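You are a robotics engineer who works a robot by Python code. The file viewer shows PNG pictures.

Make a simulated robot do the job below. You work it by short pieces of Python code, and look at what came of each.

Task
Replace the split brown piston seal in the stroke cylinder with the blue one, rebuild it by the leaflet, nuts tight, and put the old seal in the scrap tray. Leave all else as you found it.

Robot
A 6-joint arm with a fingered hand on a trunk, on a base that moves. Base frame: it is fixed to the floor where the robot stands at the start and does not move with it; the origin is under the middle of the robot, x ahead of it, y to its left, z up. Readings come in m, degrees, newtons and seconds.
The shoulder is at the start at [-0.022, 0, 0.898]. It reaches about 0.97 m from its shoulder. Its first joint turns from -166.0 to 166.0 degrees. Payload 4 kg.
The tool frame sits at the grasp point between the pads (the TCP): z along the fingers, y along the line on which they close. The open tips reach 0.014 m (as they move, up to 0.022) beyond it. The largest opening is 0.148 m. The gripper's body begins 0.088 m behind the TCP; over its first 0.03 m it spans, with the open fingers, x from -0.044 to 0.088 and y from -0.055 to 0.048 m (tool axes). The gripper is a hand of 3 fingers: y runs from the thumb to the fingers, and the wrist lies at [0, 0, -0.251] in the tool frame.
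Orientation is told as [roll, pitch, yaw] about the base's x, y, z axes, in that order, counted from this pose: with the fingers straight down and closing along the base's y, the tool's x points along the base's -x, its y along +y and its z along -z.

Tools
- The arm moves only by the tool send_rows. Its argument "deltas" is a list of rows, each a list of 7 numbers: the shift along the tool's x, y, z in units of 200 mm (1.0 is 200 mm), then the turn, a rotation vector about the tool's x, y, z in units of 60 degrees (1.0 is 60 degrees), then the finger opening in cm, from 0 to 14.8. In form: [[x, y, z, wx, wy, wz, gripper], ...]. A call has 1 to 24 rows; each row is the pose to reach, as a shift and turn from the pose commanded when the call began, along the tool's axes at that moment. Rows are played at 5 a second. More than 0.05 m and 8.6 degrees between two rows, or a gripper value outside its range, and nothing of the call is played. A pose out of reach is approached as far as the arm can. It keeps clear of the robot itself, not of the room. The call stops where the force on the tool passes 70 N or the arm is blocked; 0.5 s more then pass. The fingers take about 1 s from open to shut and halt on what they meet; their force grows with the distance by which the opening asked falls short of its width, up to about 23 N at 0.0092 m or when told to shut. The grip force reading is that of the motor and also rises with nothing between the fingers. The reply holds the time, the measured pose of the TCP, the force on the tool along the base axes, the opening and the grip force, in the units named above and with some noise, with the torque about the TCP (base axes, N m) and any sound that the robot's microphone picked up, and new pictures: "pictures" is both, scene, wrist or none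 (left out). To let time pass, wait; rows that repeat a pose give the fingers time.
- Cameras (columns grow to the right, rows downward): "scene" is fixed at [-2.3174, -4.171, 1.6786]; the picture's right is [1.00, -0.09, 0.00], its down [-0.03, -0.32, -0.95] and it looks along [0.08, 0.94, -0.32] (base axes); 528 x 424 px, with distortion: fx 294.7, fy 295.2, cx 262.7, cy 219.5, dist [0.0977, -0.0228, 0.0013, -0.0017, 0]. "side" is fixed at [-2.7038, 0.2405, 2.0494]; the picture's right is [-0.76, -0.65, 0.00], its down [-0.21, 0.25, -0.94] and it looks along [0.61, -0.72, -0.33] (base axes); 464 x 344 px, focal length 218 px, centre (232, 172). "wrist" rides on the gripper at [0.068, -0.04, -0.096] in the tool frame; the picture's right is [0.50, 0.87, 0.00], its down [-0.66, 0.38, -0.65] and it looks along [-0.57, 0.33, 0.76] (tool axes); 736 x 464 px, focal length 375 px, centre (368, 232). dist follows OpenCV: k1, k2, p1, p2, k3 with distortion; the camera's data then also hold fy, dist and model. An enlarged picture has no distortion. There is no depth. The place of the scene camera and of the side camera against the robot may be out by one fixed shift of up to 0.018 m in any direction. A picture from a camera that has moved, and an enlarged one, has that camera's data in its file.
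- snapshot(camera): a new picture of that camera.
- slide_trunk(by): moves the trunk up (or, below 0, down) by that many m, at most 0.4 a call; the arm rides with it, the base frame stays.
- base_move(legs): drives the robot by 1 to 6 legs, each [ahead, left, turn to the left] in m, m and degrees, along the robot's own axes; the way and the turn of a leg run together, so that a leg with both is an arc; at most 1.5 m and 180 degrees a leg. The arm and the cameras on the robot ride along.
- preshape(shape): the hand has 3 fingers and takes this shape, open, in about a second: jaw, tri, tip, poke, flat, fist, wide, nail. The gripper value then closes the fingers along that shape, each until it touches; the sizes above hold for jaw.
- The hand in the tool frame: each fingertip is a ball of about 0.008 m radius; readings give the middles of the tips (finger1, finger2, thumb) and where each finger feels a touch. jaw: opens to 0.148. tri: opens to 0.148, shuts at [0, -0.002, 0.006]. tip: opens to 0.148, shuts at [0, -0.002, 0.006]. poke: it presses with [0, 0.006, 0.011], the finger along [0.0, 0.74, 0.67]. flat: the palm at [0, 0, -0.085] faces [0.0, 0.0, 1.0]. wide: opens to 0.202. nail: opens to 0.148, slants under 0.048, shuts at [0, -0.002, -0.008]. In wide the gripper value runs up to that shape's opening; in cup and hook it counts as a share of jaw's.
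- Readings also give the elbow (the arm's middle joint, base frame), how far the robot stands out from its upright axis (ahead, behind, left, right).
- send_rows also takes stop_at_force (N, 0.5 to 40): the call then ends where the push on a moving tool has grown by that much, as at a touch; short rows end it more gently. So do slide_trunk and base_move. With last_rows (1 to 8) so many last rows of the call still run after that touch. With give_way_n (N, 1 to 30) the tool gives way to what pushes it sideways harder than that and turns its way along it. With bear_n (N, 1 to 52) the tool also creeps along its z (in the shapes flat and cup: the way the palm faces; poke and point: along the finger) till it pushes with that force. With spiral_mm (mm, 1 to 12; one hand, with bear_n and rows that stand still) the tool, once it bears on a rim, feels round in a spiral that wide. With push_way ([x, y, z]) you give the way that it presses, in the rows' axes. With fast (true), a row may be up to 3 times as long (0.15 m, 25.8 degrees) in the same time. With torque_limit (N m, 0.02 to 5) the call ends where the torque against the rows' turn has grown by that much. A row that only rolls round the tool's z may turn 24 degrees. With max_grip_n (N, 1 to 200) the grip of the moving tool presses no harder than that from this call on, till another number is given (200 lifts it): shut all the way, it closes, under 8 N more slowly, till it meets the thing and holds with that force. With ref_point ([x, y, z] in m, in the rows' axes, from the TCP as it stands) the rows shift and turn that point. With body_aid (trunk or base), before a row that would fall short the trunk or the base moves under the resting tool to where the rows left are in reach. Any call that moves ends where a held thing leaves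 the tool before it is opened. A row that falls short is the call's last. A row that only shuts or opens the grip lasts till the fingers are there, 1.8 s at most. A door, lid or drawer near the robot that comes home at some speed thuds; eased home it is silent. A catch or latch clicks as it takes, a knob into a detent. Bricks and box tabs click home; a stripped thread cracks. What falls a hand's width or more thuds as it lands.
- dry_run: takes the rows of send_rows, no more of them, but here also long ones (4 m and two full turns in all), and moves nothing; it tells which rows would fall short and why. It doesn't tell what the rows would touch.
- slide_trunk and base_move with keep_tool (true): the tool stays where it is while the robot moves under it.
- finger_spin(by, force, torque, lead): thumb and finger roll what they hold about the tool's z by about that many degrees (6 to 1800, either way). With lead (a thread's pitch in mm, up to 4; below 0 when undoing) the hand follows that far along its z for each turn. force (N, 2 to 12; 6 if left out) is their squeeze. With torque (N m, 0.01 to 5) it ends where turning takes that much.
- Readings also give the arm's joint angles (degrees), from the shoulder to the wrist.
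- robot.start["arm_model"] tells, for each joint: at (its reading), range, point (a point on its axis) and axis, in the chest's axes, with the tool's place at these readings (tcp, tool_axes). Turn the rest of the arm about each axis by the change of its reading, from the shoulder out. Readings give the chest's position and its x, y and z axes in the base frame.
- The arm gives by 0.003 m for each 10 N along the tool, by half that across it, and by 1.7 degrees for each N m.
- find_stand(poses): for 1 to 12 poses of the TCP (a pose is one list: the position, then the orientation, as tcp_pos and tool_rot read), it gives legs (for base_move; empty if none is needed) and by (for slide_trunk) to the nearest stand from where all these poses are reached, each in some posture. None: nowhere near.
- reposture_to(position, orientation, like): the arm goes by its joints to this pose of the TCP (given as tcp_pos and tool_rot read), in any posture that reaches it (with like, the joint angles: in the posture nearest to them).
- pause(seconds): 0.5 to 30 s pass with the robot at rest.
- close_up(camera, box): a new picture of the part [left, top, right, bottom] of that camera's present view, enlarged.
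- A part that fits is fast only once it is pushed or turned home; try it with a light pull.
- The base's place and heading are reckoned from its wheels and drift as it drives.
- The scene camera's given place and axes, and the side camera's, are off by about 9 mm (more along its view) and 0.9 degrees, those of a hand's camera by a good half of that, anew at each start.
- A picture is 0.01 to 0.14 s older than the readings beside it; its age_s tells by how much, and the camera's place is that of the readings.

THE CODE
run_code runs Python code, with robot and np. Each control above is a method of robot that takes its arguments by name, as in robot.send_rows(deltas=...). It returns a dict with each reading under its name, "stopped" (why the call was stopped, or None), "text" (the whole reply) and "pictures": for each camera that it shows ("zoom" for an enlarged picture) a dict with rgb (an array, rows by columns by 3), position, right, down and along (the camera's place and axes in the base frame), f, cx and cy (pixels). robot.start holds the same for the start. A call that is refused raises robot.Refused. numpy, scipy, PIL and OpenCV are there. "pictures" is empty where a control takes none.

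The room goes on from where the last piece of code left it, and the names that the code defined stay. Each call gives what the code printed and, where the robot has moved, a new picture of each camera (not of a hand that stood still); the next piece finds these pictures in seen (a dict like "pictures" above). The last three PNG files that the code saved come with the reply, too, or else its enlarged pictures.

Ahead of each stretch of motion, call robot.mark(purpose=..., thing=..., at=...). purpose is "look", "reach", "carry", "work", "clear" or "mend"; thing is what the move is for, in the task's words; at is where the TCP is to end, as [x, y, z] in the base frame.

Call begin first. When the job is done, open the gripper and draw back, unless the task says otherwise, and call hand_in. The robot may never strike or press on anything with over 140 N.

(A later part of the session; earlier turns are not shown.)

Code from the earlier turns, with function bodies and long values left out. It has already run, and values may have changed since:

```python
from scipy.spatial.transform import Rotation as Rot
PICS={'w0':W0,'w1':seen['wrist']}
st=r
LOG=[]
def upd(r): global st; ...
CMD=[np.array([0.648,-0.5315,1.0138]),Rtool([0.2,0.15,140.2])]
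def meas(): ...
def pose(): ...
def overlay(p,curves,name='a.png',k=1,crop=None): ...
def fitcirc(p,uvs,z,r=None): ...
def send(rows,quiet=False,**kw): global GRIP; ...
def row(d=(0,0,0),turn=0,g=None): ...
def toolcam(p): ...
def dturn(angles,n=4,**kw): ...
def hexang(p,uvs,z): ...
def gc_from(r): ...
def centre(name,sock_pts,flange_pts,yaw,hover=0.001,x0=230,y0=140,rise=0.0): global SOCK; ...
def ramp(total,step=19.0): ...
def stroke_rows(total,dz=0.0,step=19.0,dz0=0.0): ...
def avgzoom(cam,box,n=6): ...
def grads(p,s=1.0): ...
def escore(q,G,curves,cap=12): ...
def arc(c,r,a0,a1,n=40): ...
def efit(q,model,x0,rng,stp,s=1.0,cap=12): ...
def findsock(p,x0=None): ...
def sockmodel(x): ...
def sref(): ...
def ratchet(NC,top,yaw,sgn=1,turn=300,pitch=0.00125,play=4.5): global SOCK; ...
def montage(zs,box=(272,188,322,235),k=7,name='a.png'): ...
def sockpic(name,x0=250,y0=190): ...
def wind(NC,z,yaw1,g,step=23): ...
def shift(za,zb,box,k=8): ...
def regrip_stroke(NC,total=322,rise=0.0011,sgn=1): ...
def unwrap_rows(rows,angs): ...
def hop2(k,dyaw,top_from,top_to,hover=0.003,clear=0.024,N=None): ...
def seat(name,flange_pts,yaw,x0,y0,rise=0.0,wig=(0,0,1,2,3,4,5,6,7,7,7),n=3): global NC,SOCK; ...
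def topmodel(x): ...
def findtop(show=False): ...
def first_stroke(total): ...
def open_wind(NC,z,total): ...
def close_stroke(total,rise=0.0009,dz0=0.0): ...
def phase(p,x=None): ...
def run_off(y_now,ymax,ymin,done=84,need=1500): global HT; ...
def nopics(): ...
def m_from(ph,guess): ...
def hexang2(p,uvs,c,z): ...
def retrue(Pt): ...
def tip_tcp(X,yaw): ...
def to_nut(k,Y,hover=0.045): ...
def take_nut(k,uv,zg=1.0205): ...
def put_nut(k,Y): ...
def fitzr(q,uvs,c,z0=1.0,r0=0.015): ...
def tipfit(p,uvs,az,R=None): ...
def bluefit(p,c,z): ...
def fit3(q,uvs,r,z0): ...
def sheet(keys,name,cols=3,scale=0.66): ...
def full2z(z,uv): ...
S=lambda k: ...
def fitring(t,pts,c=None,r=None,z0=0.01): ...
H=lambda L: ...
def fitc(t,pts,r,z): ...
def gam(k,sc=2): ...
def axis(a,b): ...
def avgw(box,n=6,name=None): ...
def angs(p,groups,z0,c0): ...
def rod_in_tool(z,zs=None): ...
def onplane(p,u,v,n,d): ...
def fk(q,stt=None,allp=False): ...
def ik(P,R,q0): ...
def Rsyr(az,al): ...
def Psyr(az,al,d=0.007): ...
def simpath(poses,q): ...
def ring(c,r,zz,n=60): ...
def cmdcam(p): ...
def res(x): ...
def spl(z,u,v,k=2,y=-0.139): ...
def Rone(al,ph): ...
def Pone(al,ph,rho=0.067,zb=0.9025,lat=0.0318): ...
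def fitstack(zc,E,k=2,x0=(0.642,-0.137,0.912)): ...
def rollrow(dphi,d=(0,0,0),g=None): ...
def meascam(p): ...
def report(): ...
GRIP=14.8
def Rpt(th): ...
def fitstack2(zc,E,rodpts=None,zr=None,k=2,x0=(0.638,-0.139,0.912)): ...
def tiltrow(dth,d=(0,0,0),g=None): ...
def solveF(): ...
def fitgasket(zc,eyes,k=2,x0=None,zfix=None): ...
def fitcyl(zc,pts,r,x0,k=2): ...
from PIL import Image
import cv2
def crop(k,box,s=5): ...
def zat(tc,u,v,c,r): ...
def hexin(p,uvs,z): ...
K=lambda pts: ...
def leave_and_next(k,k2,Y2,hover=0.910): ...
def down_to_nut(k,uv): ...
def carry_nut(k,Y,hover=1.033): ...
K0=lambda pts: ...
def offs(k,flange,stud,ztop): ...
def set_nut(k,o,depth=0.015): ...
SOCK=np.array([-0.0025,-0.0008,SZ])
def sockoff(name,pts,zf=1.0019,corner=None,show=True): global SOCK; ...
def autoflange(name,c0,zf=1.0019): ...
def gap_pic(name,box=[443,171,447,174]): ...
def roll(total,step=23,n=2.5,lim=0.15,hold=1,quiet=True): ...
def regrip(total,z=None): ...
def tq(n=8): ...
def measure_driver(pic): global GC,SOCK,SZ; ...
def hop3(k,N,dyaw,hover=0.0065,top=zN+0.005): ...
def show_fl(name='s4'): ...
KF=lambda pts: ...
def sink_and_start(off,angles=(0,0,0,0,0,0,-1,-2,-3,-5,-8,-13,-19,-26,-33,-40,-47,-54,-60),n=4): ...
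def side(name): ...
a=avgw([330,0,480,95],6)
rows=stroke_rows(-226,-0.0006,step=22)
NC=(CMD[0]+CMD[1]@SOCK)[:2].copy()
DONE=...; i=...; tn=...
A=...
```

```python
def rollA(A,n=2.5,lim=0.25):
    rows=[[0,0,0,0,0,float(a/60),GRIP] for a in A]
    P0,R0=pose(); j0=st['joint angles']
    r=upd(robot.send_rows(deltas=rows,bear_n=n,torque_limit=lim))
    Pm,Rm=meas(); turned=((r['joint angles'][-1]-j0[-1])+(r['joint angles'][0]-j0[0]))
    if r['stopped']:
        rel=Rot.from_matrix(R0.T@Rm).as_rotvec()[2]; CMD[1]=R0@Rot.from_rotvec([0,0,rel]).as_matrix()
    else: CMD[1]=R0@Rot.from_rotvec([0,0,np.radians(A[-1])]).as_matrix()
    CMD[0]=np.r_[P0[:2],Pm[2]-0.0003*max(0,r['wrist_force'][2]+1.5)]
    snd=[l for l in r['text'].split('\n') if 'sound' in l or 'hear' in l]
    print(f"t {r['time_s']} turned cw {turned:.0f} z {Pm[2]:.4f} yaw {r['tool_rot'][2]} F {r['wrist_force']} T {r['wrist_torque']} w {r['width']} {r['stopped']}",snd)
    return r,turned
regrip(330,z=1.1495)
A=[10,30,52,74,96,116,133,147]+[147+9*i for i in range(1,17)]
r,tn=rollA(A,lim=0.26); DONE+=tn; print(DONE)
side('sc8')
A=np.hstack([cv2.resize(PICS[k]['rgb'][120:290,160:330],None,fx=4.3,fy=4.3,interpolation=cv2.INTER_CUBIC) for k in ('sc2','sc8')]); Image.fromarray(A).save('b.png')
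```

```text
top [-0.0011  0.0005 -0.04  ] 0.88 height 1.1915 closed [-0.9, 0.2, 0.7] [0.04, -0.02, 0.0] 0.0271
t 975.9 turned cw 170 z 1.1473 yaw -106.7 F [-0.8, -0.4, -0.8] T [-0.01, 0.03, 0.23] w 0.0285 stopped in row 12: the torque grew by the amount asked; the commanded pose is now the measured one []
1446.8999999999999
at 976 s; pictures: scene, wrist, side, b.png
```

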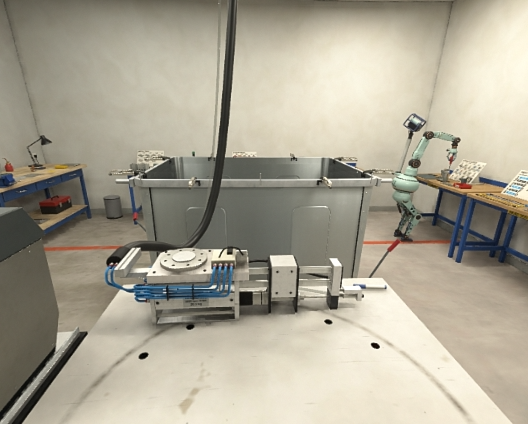

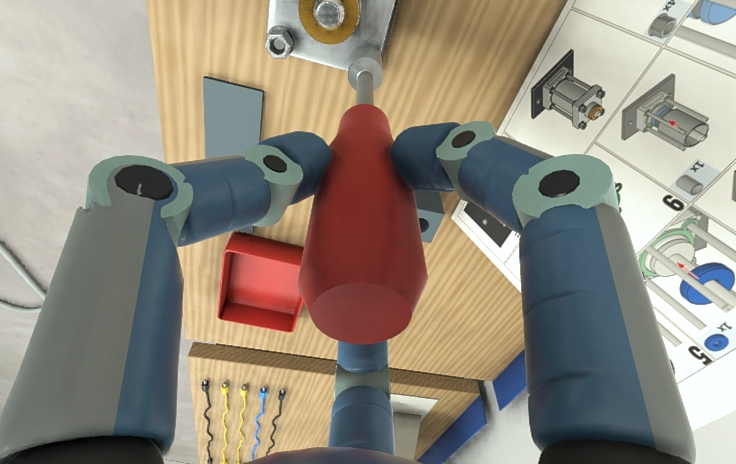

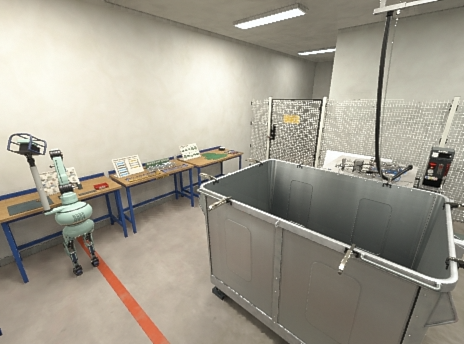

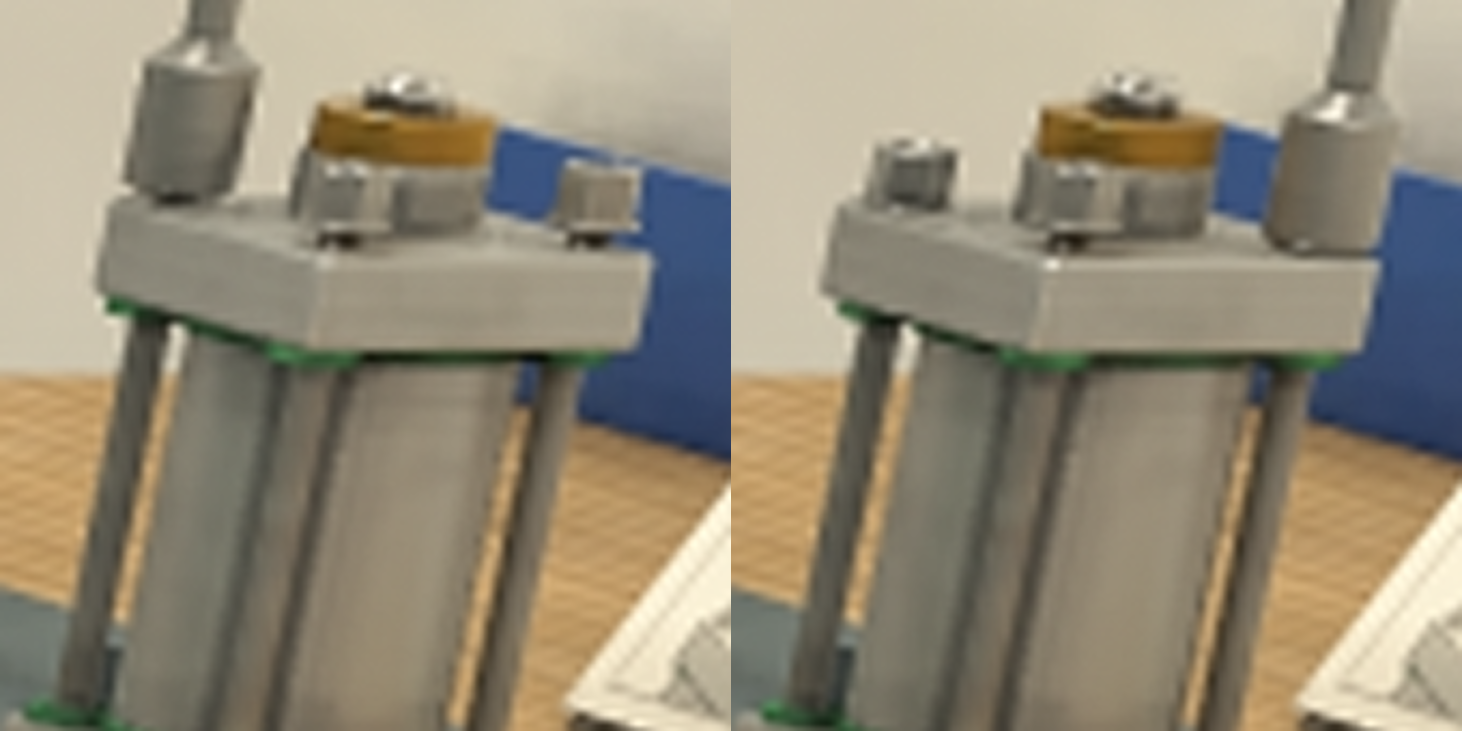

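```python
r,tn=rollA([3,7,11,15,19,22,25,28,28],lim=0.17); DONE+=tn; print(DONE)
r=upd(robot.pause(seconds=0.5)); print(r['wrist_torque'])
a=avgw([285,255,440,353],3,'tp1'); Image.fromarray(a['rgb']).resize((368,232)).save('a.png')
```

```text
t 979.4 turned cw 28 z 1.1471 yaw -134.5 F [-0.6, 0.4, 3.0] T [-0.01, 0.03, 0.36] w 0.0283 None []
1474.6
[-0.03, 0.02, 0.34]
at 980 s; pictures: scene, wrist, side, a.png
```

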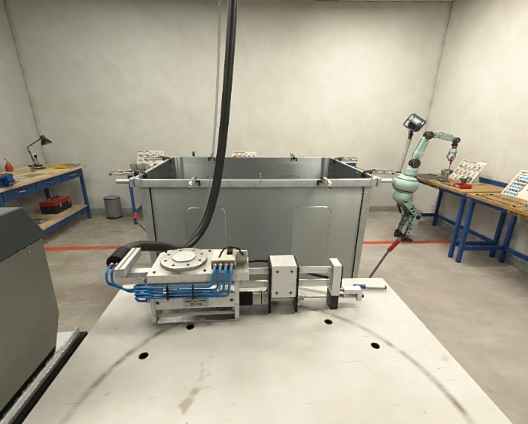

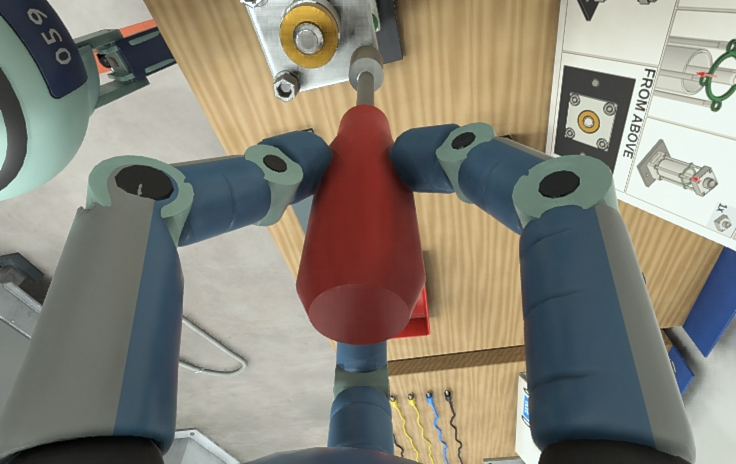

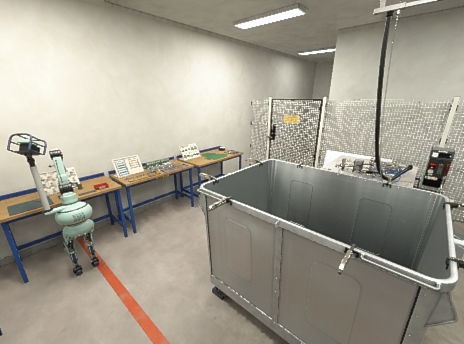

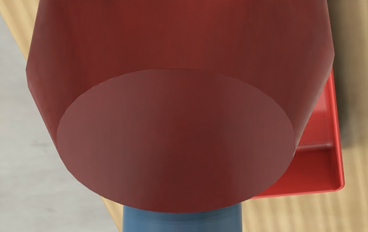

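```python
def lift_off(h=0.036):
    robot.mark(purpose='carry',thing='nut driver',at=[float(v) for v in CMD[0]+[0,0,h]])
    rows=[row([0,0,0.0005],turn=2.0),row([0,0,0.004],turn=3),row([0,0,0.012],turn=3),row([0,0,0.024],turn=3),row([0,0,h-0.002],turn=3),row([0,0,h],turn=3)]
    r=send(rows)
    p=avgw([330,5,398,85],8,'s6'); p=avgw([336,12,392,62],8,'s7'); Image.fromarray(p['rgb']).save('b.png')
    measure_driver('s6')
    a=avgw([285,255,440,353],3,'tp1'); Image.fromarray(a['rgb']).save('a.png')
lift_off()
```

```text
time_s=981.6 tcp_pos=[0.5494, -0.3527, 1.1852] tool_rot=[-0.5, -0.1, -132.3] wrist_force=[0.0, -0.3, -1.4] wrist_torque=[0.01, -0.01, 0.01] width=0.0276 finger_force=22.5 joint angles=[11.1, 1.4, 0.0, 90.6, 1.9, 79.7, 31.1]
   >> touch: [[0.0113, 0.0086, 0.0041], [-0.0155, 0.0061, 0.0045], [0.0002, -0.014, 0.0052]] | joints allow a turn about the tool's z of: [140.0, -200.0]
   cmd [ 0.55   -0.3545  1.1818] [   0.     0.  -131.7] meas-cmd mm [-0.6  1.8  3.4]
top [-0.0053  0.0006 -0.0407] 0.57 SOCK [0.0016 0.0012 0.1538] 0.52 GC [-0.0036  0.0007  0.006 ] phase (14.6, 15)
at 982 s; pictures: scene, wrist, side, b.png, a.png
```

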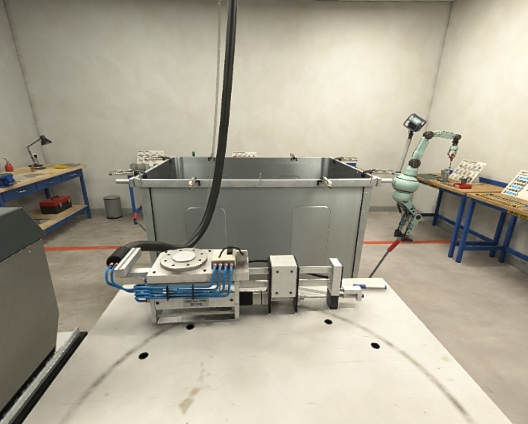

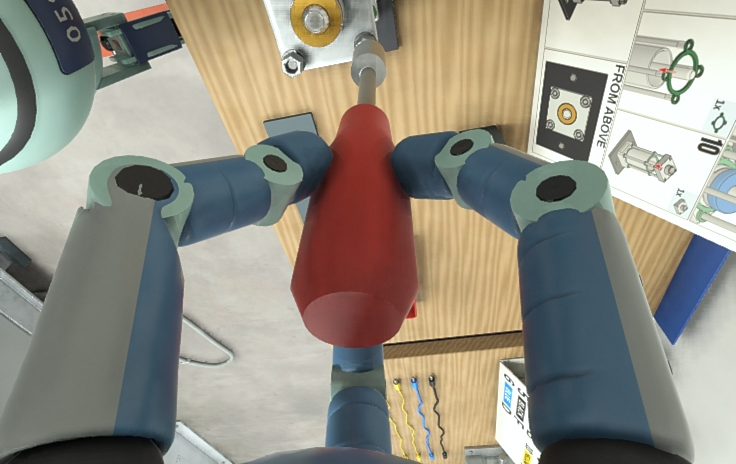

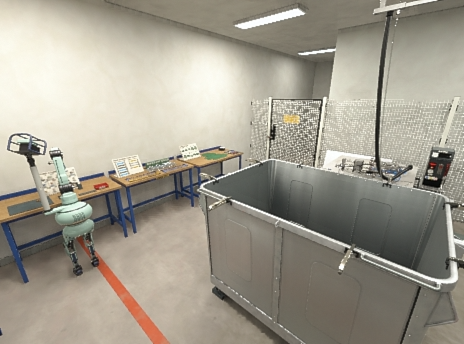

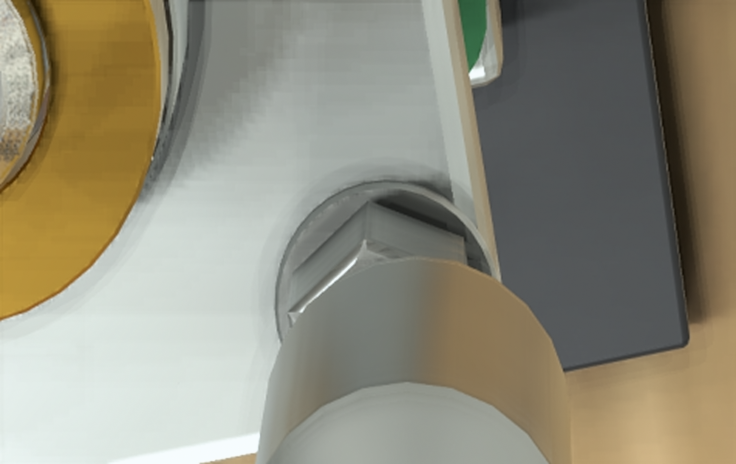

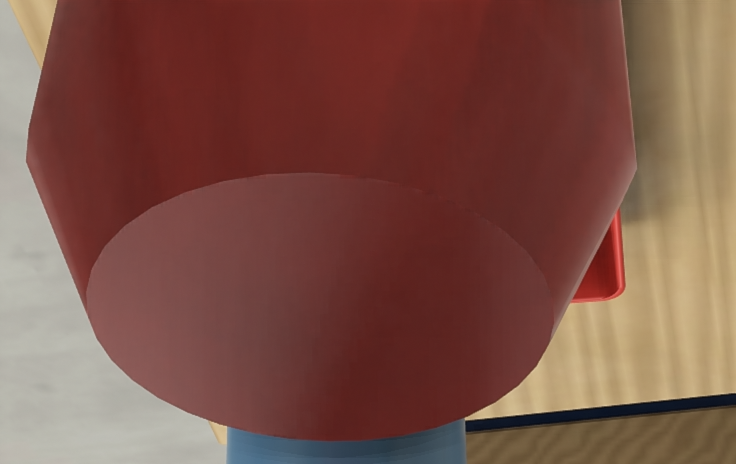

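```python
tc=toolcam(PICS['tp1']); pts=[(87,300),(553,310),(305,173),(335,440),(150,208),(470,213),(140,385),(510,385)]
best=min(((fitcirc(tc,pts,z,0.0119)[1],z) for z in np.arange(-0.046,-0.038,0.00025))); zt=best[1]; c=fitcirc(tc,pts,zt,0.0119)[0]; print(best,c)
x=np.r_[c,zt]; SZ=0.1945+zt
for it in range(2):
    SOCK[2]=SZ; GC=x+(SOCK-x)*(0.006-x[2])/(SZ-x[2]); s_,sc2=findsock(PICS['s6']); SOCK=np.r_[s_,SZ]
print(SOCK,sc2,GC,phase(PICS['s6'],s_))
overlay(toolcam(PICS['s6']),sockmodel(s_),'a.png')
```

```text
(0.0003508761443464254, np.float64(-0.040499999999999994)) [-0.0057  0.0005]
[0.0016 0.0012 0.154 ] 0.8471161994576359 [-0.004   0.0007  0.006 ] (14.6, 15)
at 982 s; pictures: a.png
```

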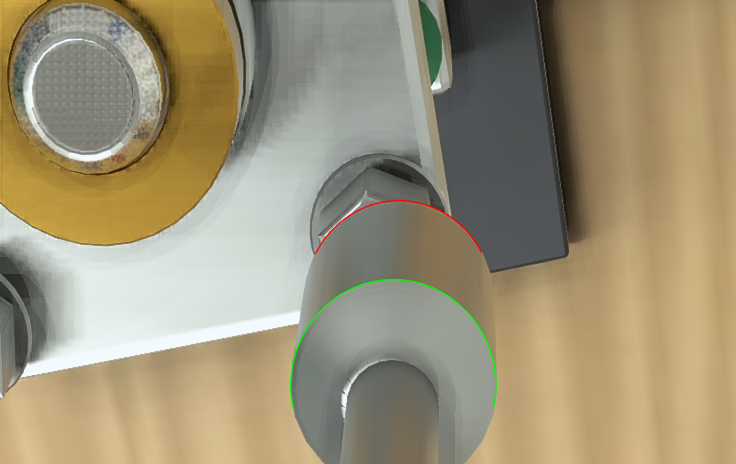

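```python
HEXT=29.6
hop3('nFR',(0.4977,-0.3528),43.3+131.7,hover=0.0068)
show_fl()
```

```text
time_s=984.1 tcp_pos=[0.4935, -0.3553, 1.1753] tool_rot=[0.0, -2.1, 43.3] wrist_force=[0.0, 0.6, -1.0] wrist_torque=[0.0, 0.0, 0.02] width=0.0276 finger_force=23.2 joint angles=[14.2, -7.7, 0.0, 103.3, 4.1, 74.8, -148.1]
   >> touch: [[0.0121, 0.0084, 0.0047], [-0.0142, 0.0071, 0.0056], [0.0002, -0.0146, 0.0044]] | joints allow a turn about the tool's z of: [320.0, -20.0]
   cmd [ 0.4951 -0.3561  1.1736] [-0.22 -2.16 43.3 ] meas-cmd mm [-1.6  0.8  1.7]
at 984 s; pictures: scene, wrist, side, b.png
```

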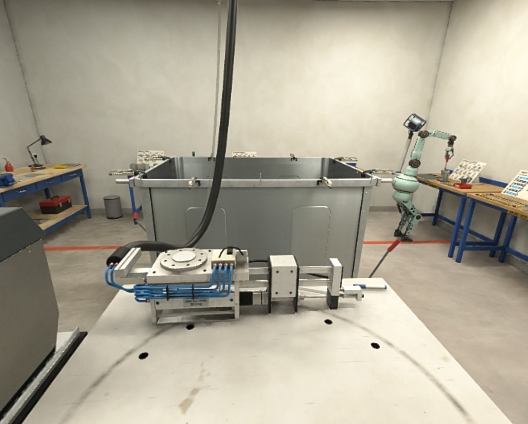

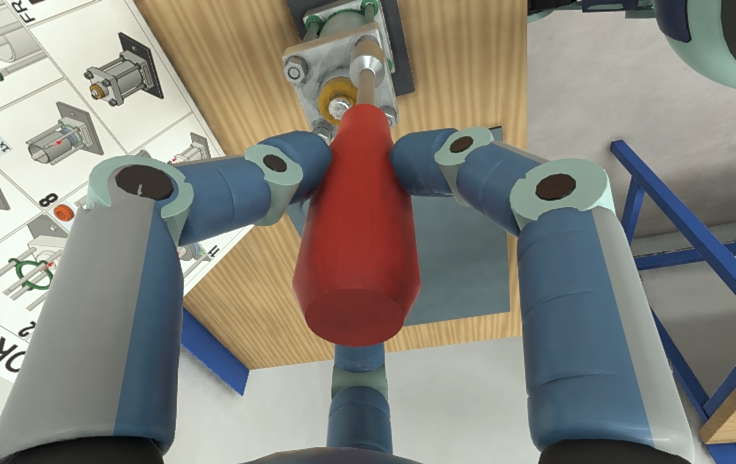

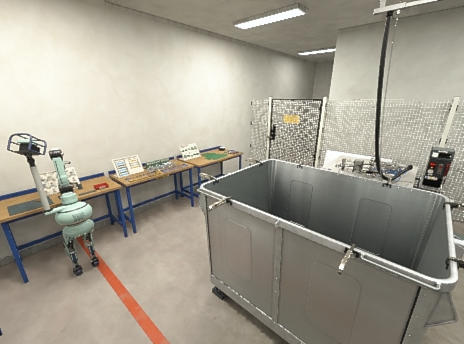

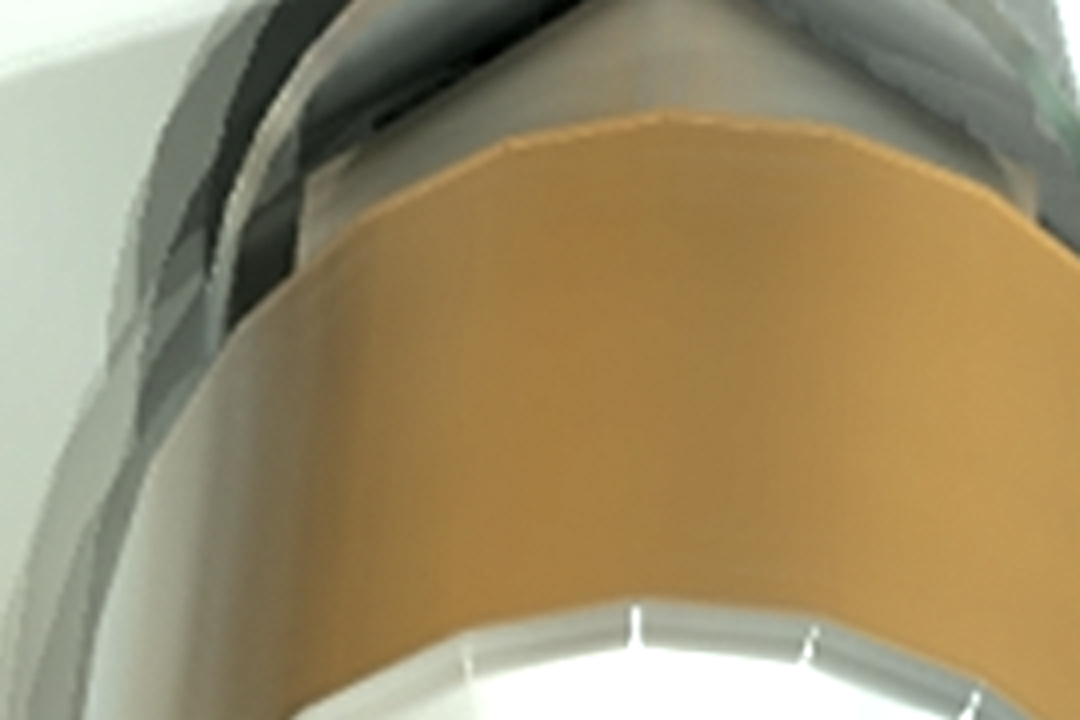

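```python
FX,FY=270,100
def show_fl(name='s4'):
    im=PICS[name]['rgb'][FY:FY+180,FX:FX+270].astype(float); im=np.clip((im-40)*1.7,0,255).astype(np.uint8)
    Image.fromarray(cv2.resize(im,None,fx=4,fy=4,interpolation=cv2.INTER_CUBIC)).save('b.png')
KF=lambda pts:[(x/4+FX,y/4+FY) for x,y in pts]
show_fl()
```

```text
at 984 s; pictures: b.png
```

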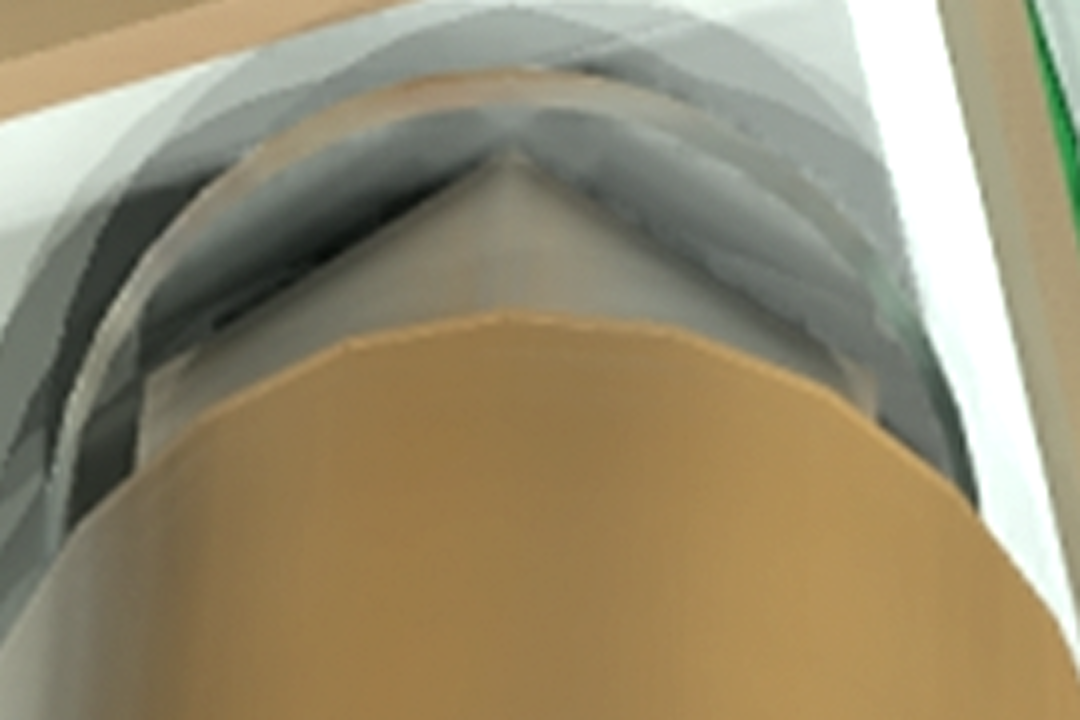

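```python
x,sc=findtop(); print(x,sc)
off=sockoff('s4',KF([(512,68),(370,92),(230,168),(110,310),(52,490),(660,92),(800,175),(975,490)]),corner=KF([(512,148),(147,375),(876,375)]),show=False)
robot.mark(purpose='work',thing='front right nut',at=[float(v) for v in CMD[0]+[0,0,-0.018]])
d=np.r_[off,0]*0.75; dz=(meas()[0]+meas()[1]@SOCK)[2]-1.0153
r=send([row(d*0.8+[0,0,-dz*0.5]),row(d+[0,0,-dz]),row(d+[0,0,-dz])])
p=avgw([336,22,392,72],6,'s4'); show_fl()
```

```text
[-0.0042  0.0005 -0.0409] 0.6787831441353114
SOCK [0.0005 0.0009 0.154 ] 0.59 phase (7.9, 9) | flange (array([ 0.4974, -0.3515]), 7.831749950615481e-05) free r 0.00841 | socket [ 0.4967 -0.3511  1.0214] | move mm [ 0.69 -0.35]
corner r 0.0075 base phase 12.9
corner r 0.0075 base phase 12.6
corner r 0.0075 base phase 13.9
socket base phase 13.7
time_s=984.9 tcp_pos=[0.4947, -0.3551, 1.1692] tool_rot=[0.0, -2.2, 43.1] wrist_force=[-0.3, -0.5, -1.5] wrist_torque=[-0.05, 0.0, 0.03] width=0.0276 finger_force=23.3 joint angles=[14.1, -7.5, 0.0, 103.9, 4.0, 73.9, -147.8]
   >> touch: [[0.0117, 0.008, 0.0049], [-0.0142, 0.0064, 0.0055], [0.0002, -0.0146, 0.0047]] | joints allow a turn about the tool's z of: [320.0, -20.0]
   cmd [ 0.4956 -0.3564  1.1676] [-0.22 -2.16 43.3 ] meas-cmd mm [-0.9  1.3  1.6]
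at 985 s; pictures: scene, wrist, side, b.png
```

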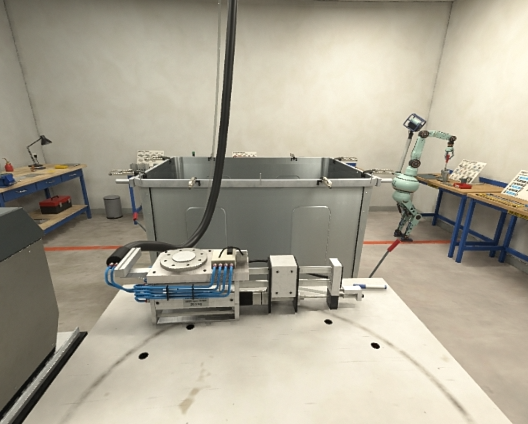

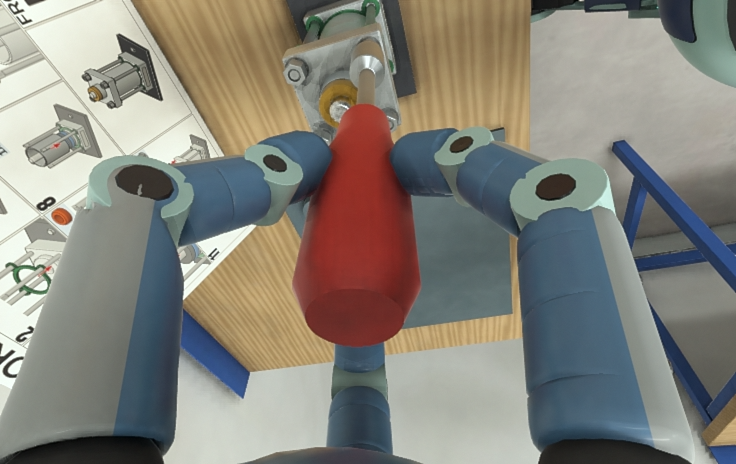

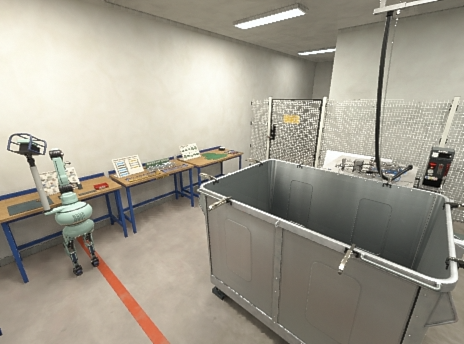

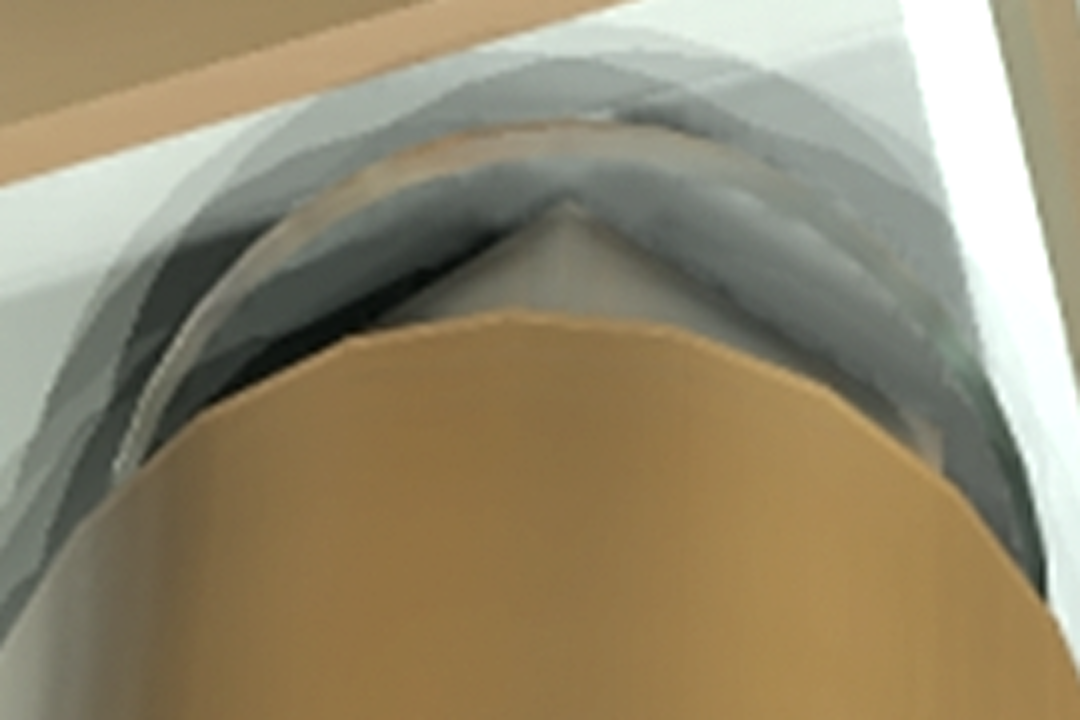

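```python
off=sockoff('s4',KF([(570,120),(430,141),(285,215),(170,345),(117,465),(720,140),(860,222),(1040,555)]),corner=KF([(568,200),(940,432)]),show=False)
print(off)
if np.linalg.norm(off)<0.0015:
    s_=sink_and_start(off,angles=(-1,-2,-2.5,-3,-3,-3,-3,-4,-5,-7,-10,-15,-21,-28,-35,-42,-49,-55,-60))
    side('sc9')
```

```text
SOCK [0.0005 0.0009 0.154 ] 0.63 phase (8.1, 8) | flange (array([ 0.4975, -0.3516]), 0.00010513968536208541) free r 0.00839 | socket [ 0.4981 -0.3507  1.0153] | move mm [-0.61 -0.84]
corner r 0.0075 base phase 12.8
corner r 0.0075 base phase 13.6
socket base phase 13.5
[-0.0006 -0.0008]
time_s=989.2 tcp_pos=[0.4925, -0.3498, 1.152] tool_rot=[-0.2, -2.1, -17.2] wrist_force=[0.2, -0.6, 2.7] wrist_torque=[-0.05, -0.01, -0.01] width=0.0277 finger_force=23.3 joint angles=[11.7, -8.1, 0.0, 107.4, 1.4, 70.0, -84.6]
   >> touch: [[0.0123, 0.0073, 0.0049], [-0.0142, 0.0073, 0.0049], [0.0007, -0.014, 0.0055]] | joints allow a turn about the tool's z of: [250.0, -80.0]
   cmd [ 0.4935 -0.3521  1.1507] [ -0.22  -2.16 -16.7 ] meas-cmd mm [-1.   2.3  1.3]
sank 0.0172
at 989 s; pictures: scene, wrist, side, b.png
```

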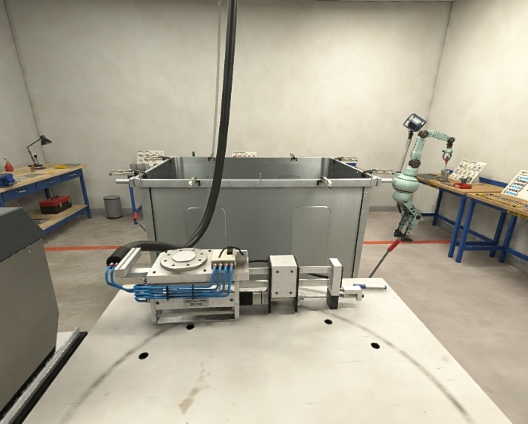

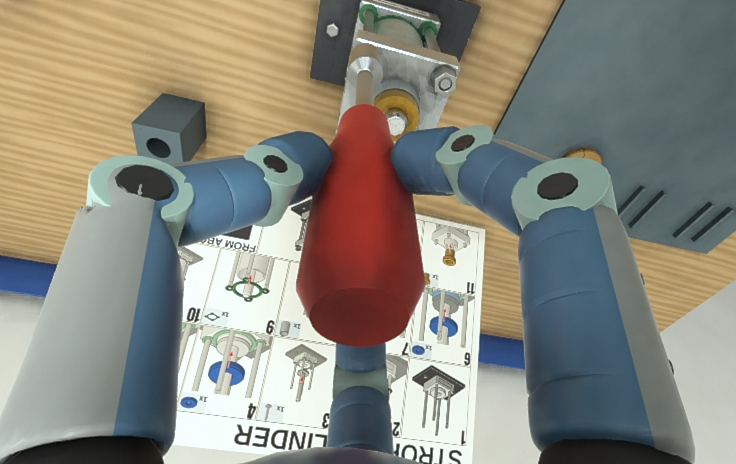

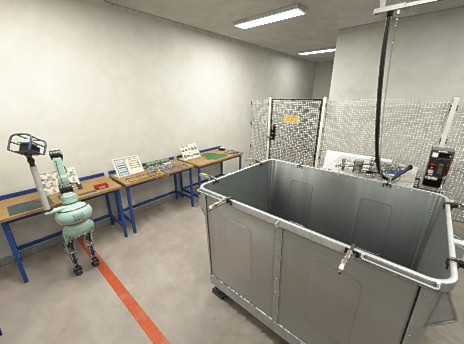

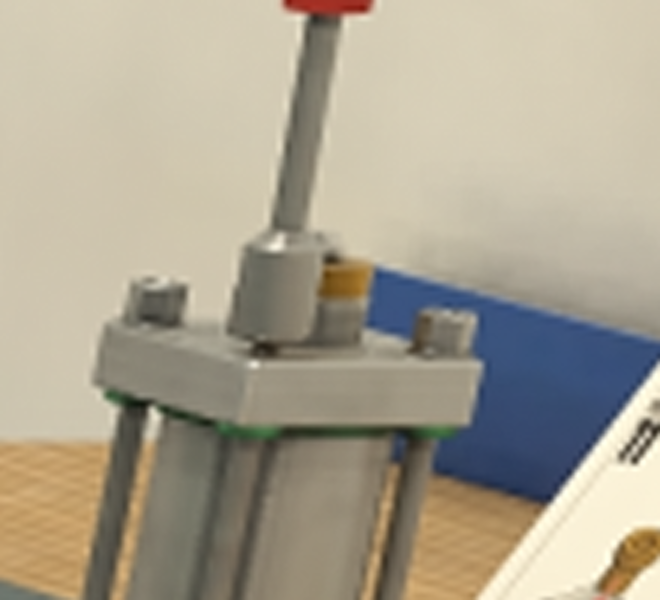

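```python
p=avgw([330,30,398,90],5,'s6'); s_,sc=findsock(p); SOCK=np.r_[s_,SZ]; print(SOCK,sc,(CMD[0]+CMD[1]@SOCK)[:2])
rows=stroke_rows(-248,-0.0006,step=22)
r=send(rows+[rows[-1]],fast=True,ref_point=sref()); DONE=305
NC=(CMD[0]+CMD[1]@SOCK)[:2].copy(); print('NC',NC)
assert np.linalg.norm(NC-[0.4977,-0.3530])<0.003
for i in range(3):
    regrip(327 if i==0 else 330,z=1.1525-0.00115*i)
    r,tn=roll(-330,lim=0.12); DONE+=-tn; print(DONE)
    if r['stopped'] or r['wrist_torque'][2]>0.09: break
side('sc10')
```

```text
[-0.001  0.     0.154] 0.6614572443304986 [ 0.4998 -0.3546]
time_s=992.4 tcp_pos=[0.499, -0.3592, 1.1512] tool_rot=[0.2, -2.4, 94.6] wrist_force=[-0.6, 0.6, 3.4] wrist_torque=[0.05, 0.01, 0.09] width=0.028 finger_force=23.3 joint angles=[14.9, -4.9, 0.0, 104.0, 4.8, 73.3, 159.4]
   >> touch: [[0.0115, 0.0077, 0.0039], [-0.0148, 0.0055, 0.0048], [-0.0002, -0.0135, 0.0052]] | joints allow a turn about the tool's z of: [10.0, -330.0]
   cmd [ 0.4999 -0.3614  1.1501] [-0.22 -2.16 95.3 ] meas-cmd mm [-0.9  2.2  1.1]
NC [ 0.4998 -0.3546]
  top [-0.0009  0.0026 -0.0406] 0.86 height 1.1941 closed [-0.4, 0.3, 0.8] [0.01, 0.03, 0.0] 0.0305
t 1002.5 turned -330 z 1.1502 yaw 91.7 F [-0.6, -0.3, 2.3] T [-0.02, -0.03, -0.02] w 0.0301 None
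635.0
  top [-0.0013  0.0018 -0.0404] 0.89 height 1.1925 closed [1.0, 0.4, 0.6] [0.01, 0.02, 0.01] 0.0267
t 1012.2 turned -330 z 1.1486 yaw 91.9 F [-0.5, 0.3, 3.2] T [0.0, -0.02, -0.02] w 0.0271 None
965.1
  top [-0.0004  0.0013 -0.0402] 0.87 height 1.191 closed [-0.8, 0.1, -1.3] [-0.01, -0.02, -0.02] 0.0276
t 1021.9 turned -330 z 1.1483 yaw 91.6 F [0.1, 0.1, 1.4] T [0.01, 0.02, 0.02] w 0.0282 None
1295.4
at 1022 s; pictures: scene, wrist, side, b.png
```

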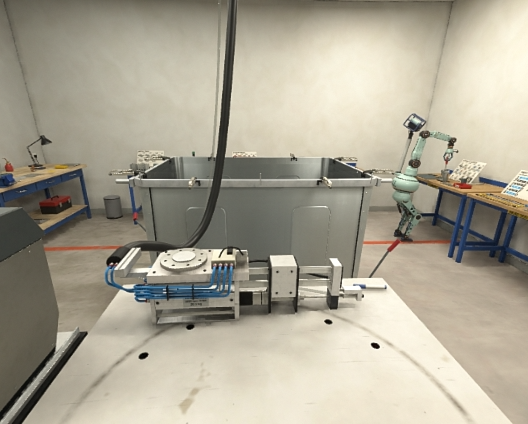

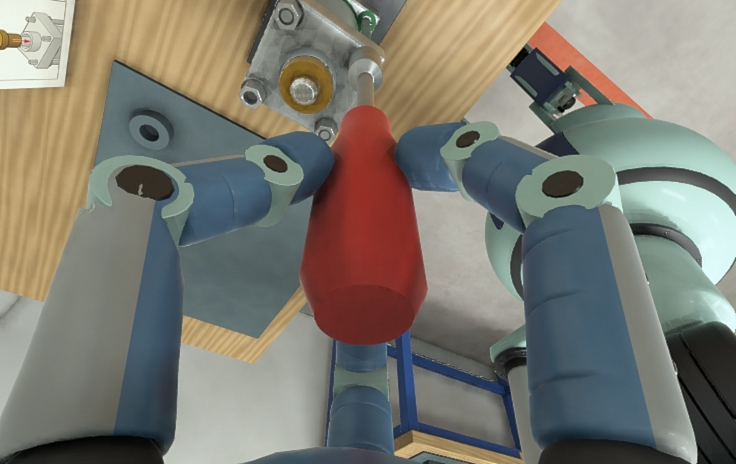

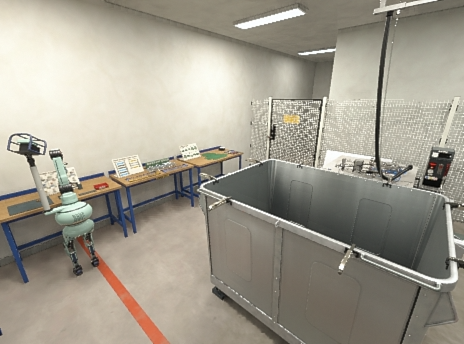

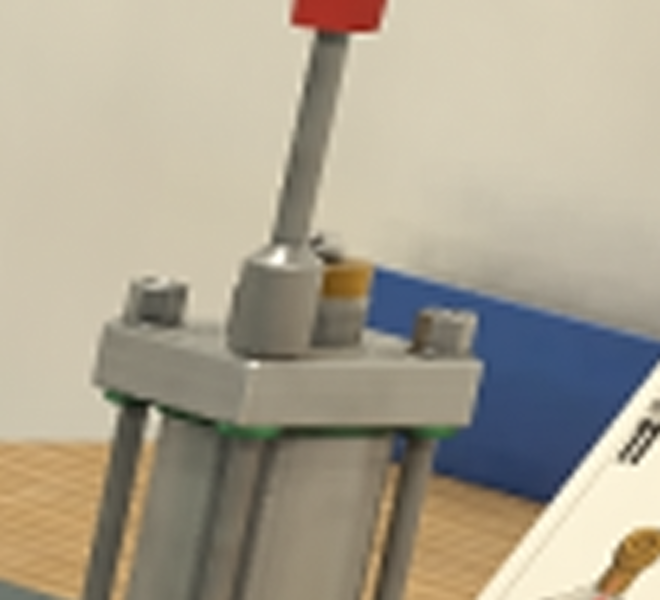

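```python
NC=np.array([0.4982,-0.3532])
regrip(330,z=1.1495)
A=[10,30,52,74,94,110,122]+[122+8*i for i in range(1,18)]
r,tn=rollA(A,lim=0.30); DONE+=tn; print(DONE)
side('sc11')
```

```text
top [-0.0003 -0.0005 -0.0407] 0.88 height 1.189 closed [-0.1, -0.2, -0.7] [0.04, -0.02, 0.03] 0.0278
t 1032.6 turned cw 189 z 1.1476 yaw -126.9 F [0.3, 0.1, 0.5] T [-0.02, -0.05, 0.24] w 0.0271 stopped in row 16: the torque grew by the amount asked; the commanded pose is now the measured one []
1484.0
at 1033 s; pictures: scene, wrist, side, b.png
```

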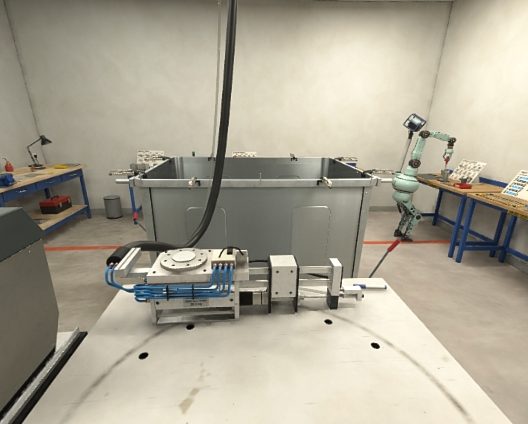

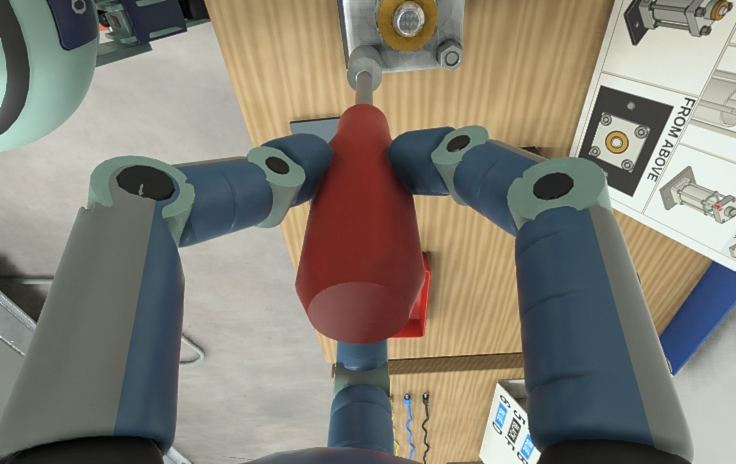

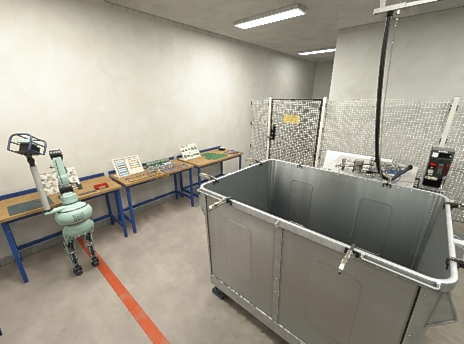

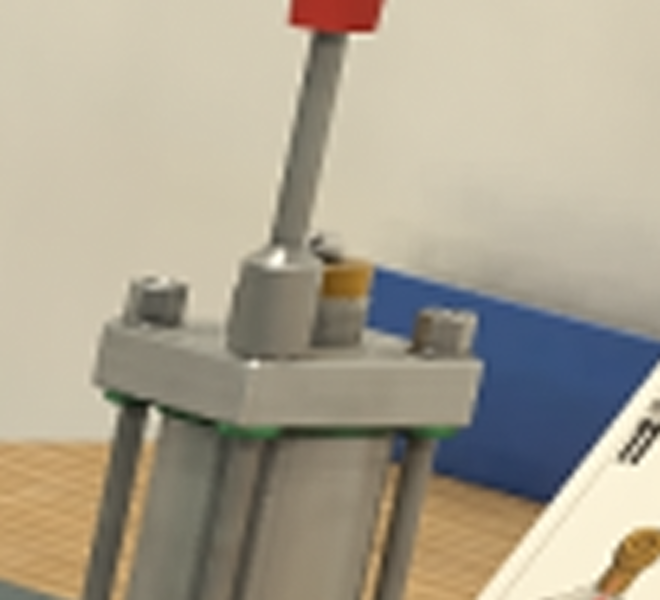

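```python
r,tn=rollA([3,7,10,13,16,16],lim=0.17); DONE+=tn; print(DONE)
r=upd(robot.pause(seconds=0.5)); print(r['wrist_torque'])
```

```text
t 1035.7 turned cw 15 z 1.1475 yaw -142.1 F [-0.4, -0.2, -0.5] T [-0.04, -0.05, 0.39] w 0.027 stopped in row 6: the torque grew by the amount asked; the commanded pose is now the measured one []
1499.4
[-0.02, -0.01, 0.39]
at 1036 s; pictures: scene, wrist, side
```

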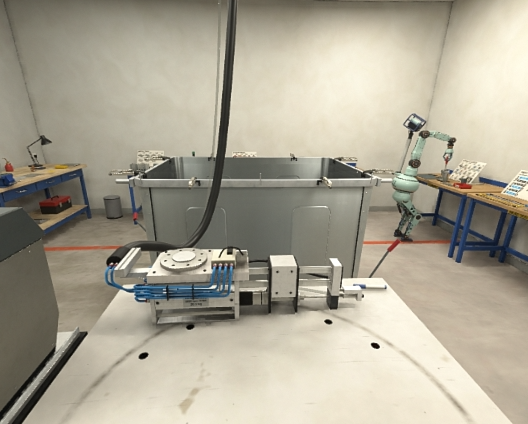

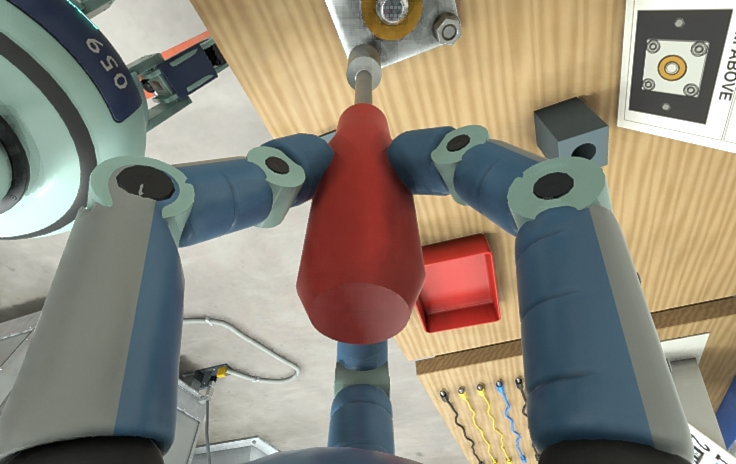

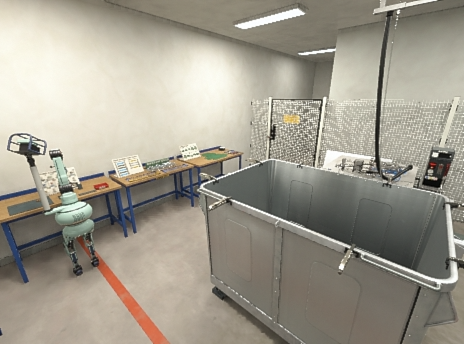

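```python
print([(l['time_s'],x) for l in LOG if l.get('time_s',0)>790 for x in l['text'].split('\n') if 'sound' in x or 'hear' in x or 'crack' in x])
lift_off(0.044)
```

```text
[]
time_s=1037.6 tcp_pos=[0.4959, -0.3527, 1.1932] tool_rot=[0.2, 0.1, -140.0] wrist_force=[0.7, -0.9, -2.0] wrist_torque=[0.0, 0.02, -0.03] width=0.0265 finger_force=23.3 joint angles=[12.4, -7.1, 0.0, 99.6, 1.9, 78.6, 37.5]
   >> touch: [[0.0117, 0.0082, 0.004], [-0.014, 0.0063, 0.0051], [0.0005, -0.0151, 0.0043]] | joints allow a turn about the tool's z of: [130.0, -210.0]
   cmd [ 0.498  -0.3536  1.1912] [   0.     0.  -139.1] meas-cmd mm [-2.1  0.9  2. ]
top [-0.0022  0.0001 -0.0419] 0.86 SOCK [-0.0007 -0.0017  0.1526] 0.81 GC [-0.0019 -0.0004  0.006 ] phase (9.4, 19)
at 1038 s; pictures: scene, wrist, side, b.png, a.png
```

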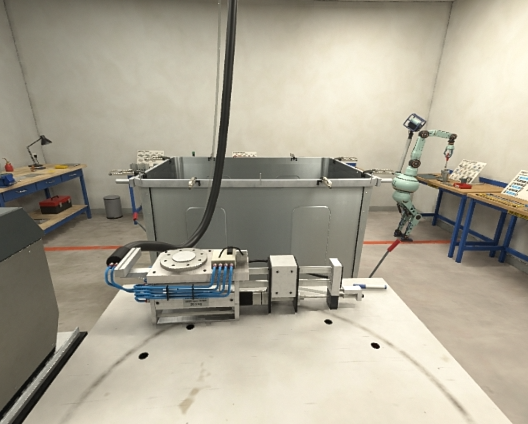

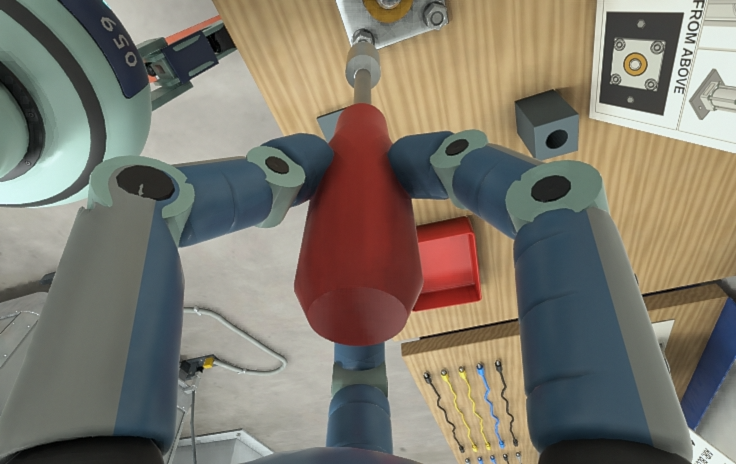

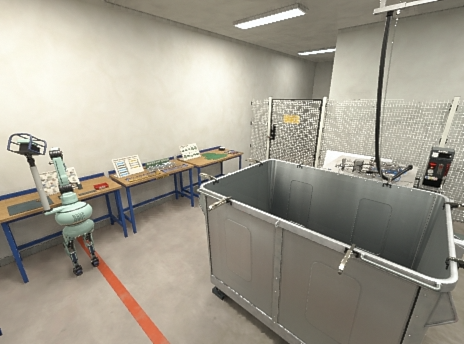

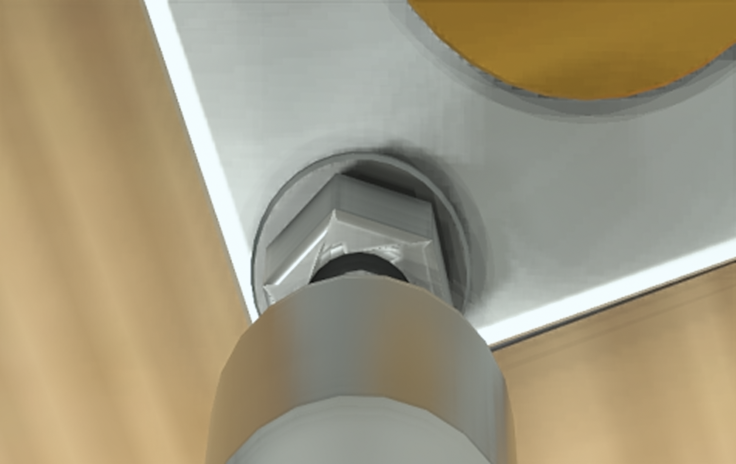

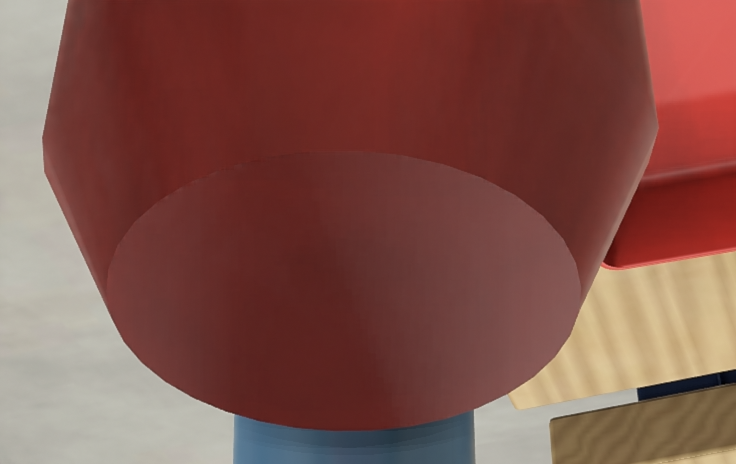

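```python
HEXT=24.4
hop3('nBL',(0.5507,-0.3021),37.8+139.1,hover=0.0068)
FX,FY=215,120; show_fl()
```

```text
time_s=1040.1 tcp_pos=[0.5477, -0.3009, 1.1729] tool_rot=[0.6, -0.5, 36.8] wrist_force=[-0.7, 0.4, -1.6] wrist_torque=[-0.03, -0.02, -0.01] width=0.0265 finger_force=22.8 joint angles=[4.0, 0.1, 0.0, 93.9, 1.4, 77.1, -131.0]
   >> touch: [[0.0126, 0.0072, 0.0041], [-0.0144, 0.0059, 0.0047], [0.0003, -0.0146, 0.0043]] | joints allow a turn about the tool's z of: [300.0, -40.0]
   cmd [ 0.549  -0.303   1.1723] [ 0.53 -0.45 37.8 ] meas-cmd mm [-1.3  2.1  0.6]
at 1040 s; pictures: scene, wrist, side, b.png
```

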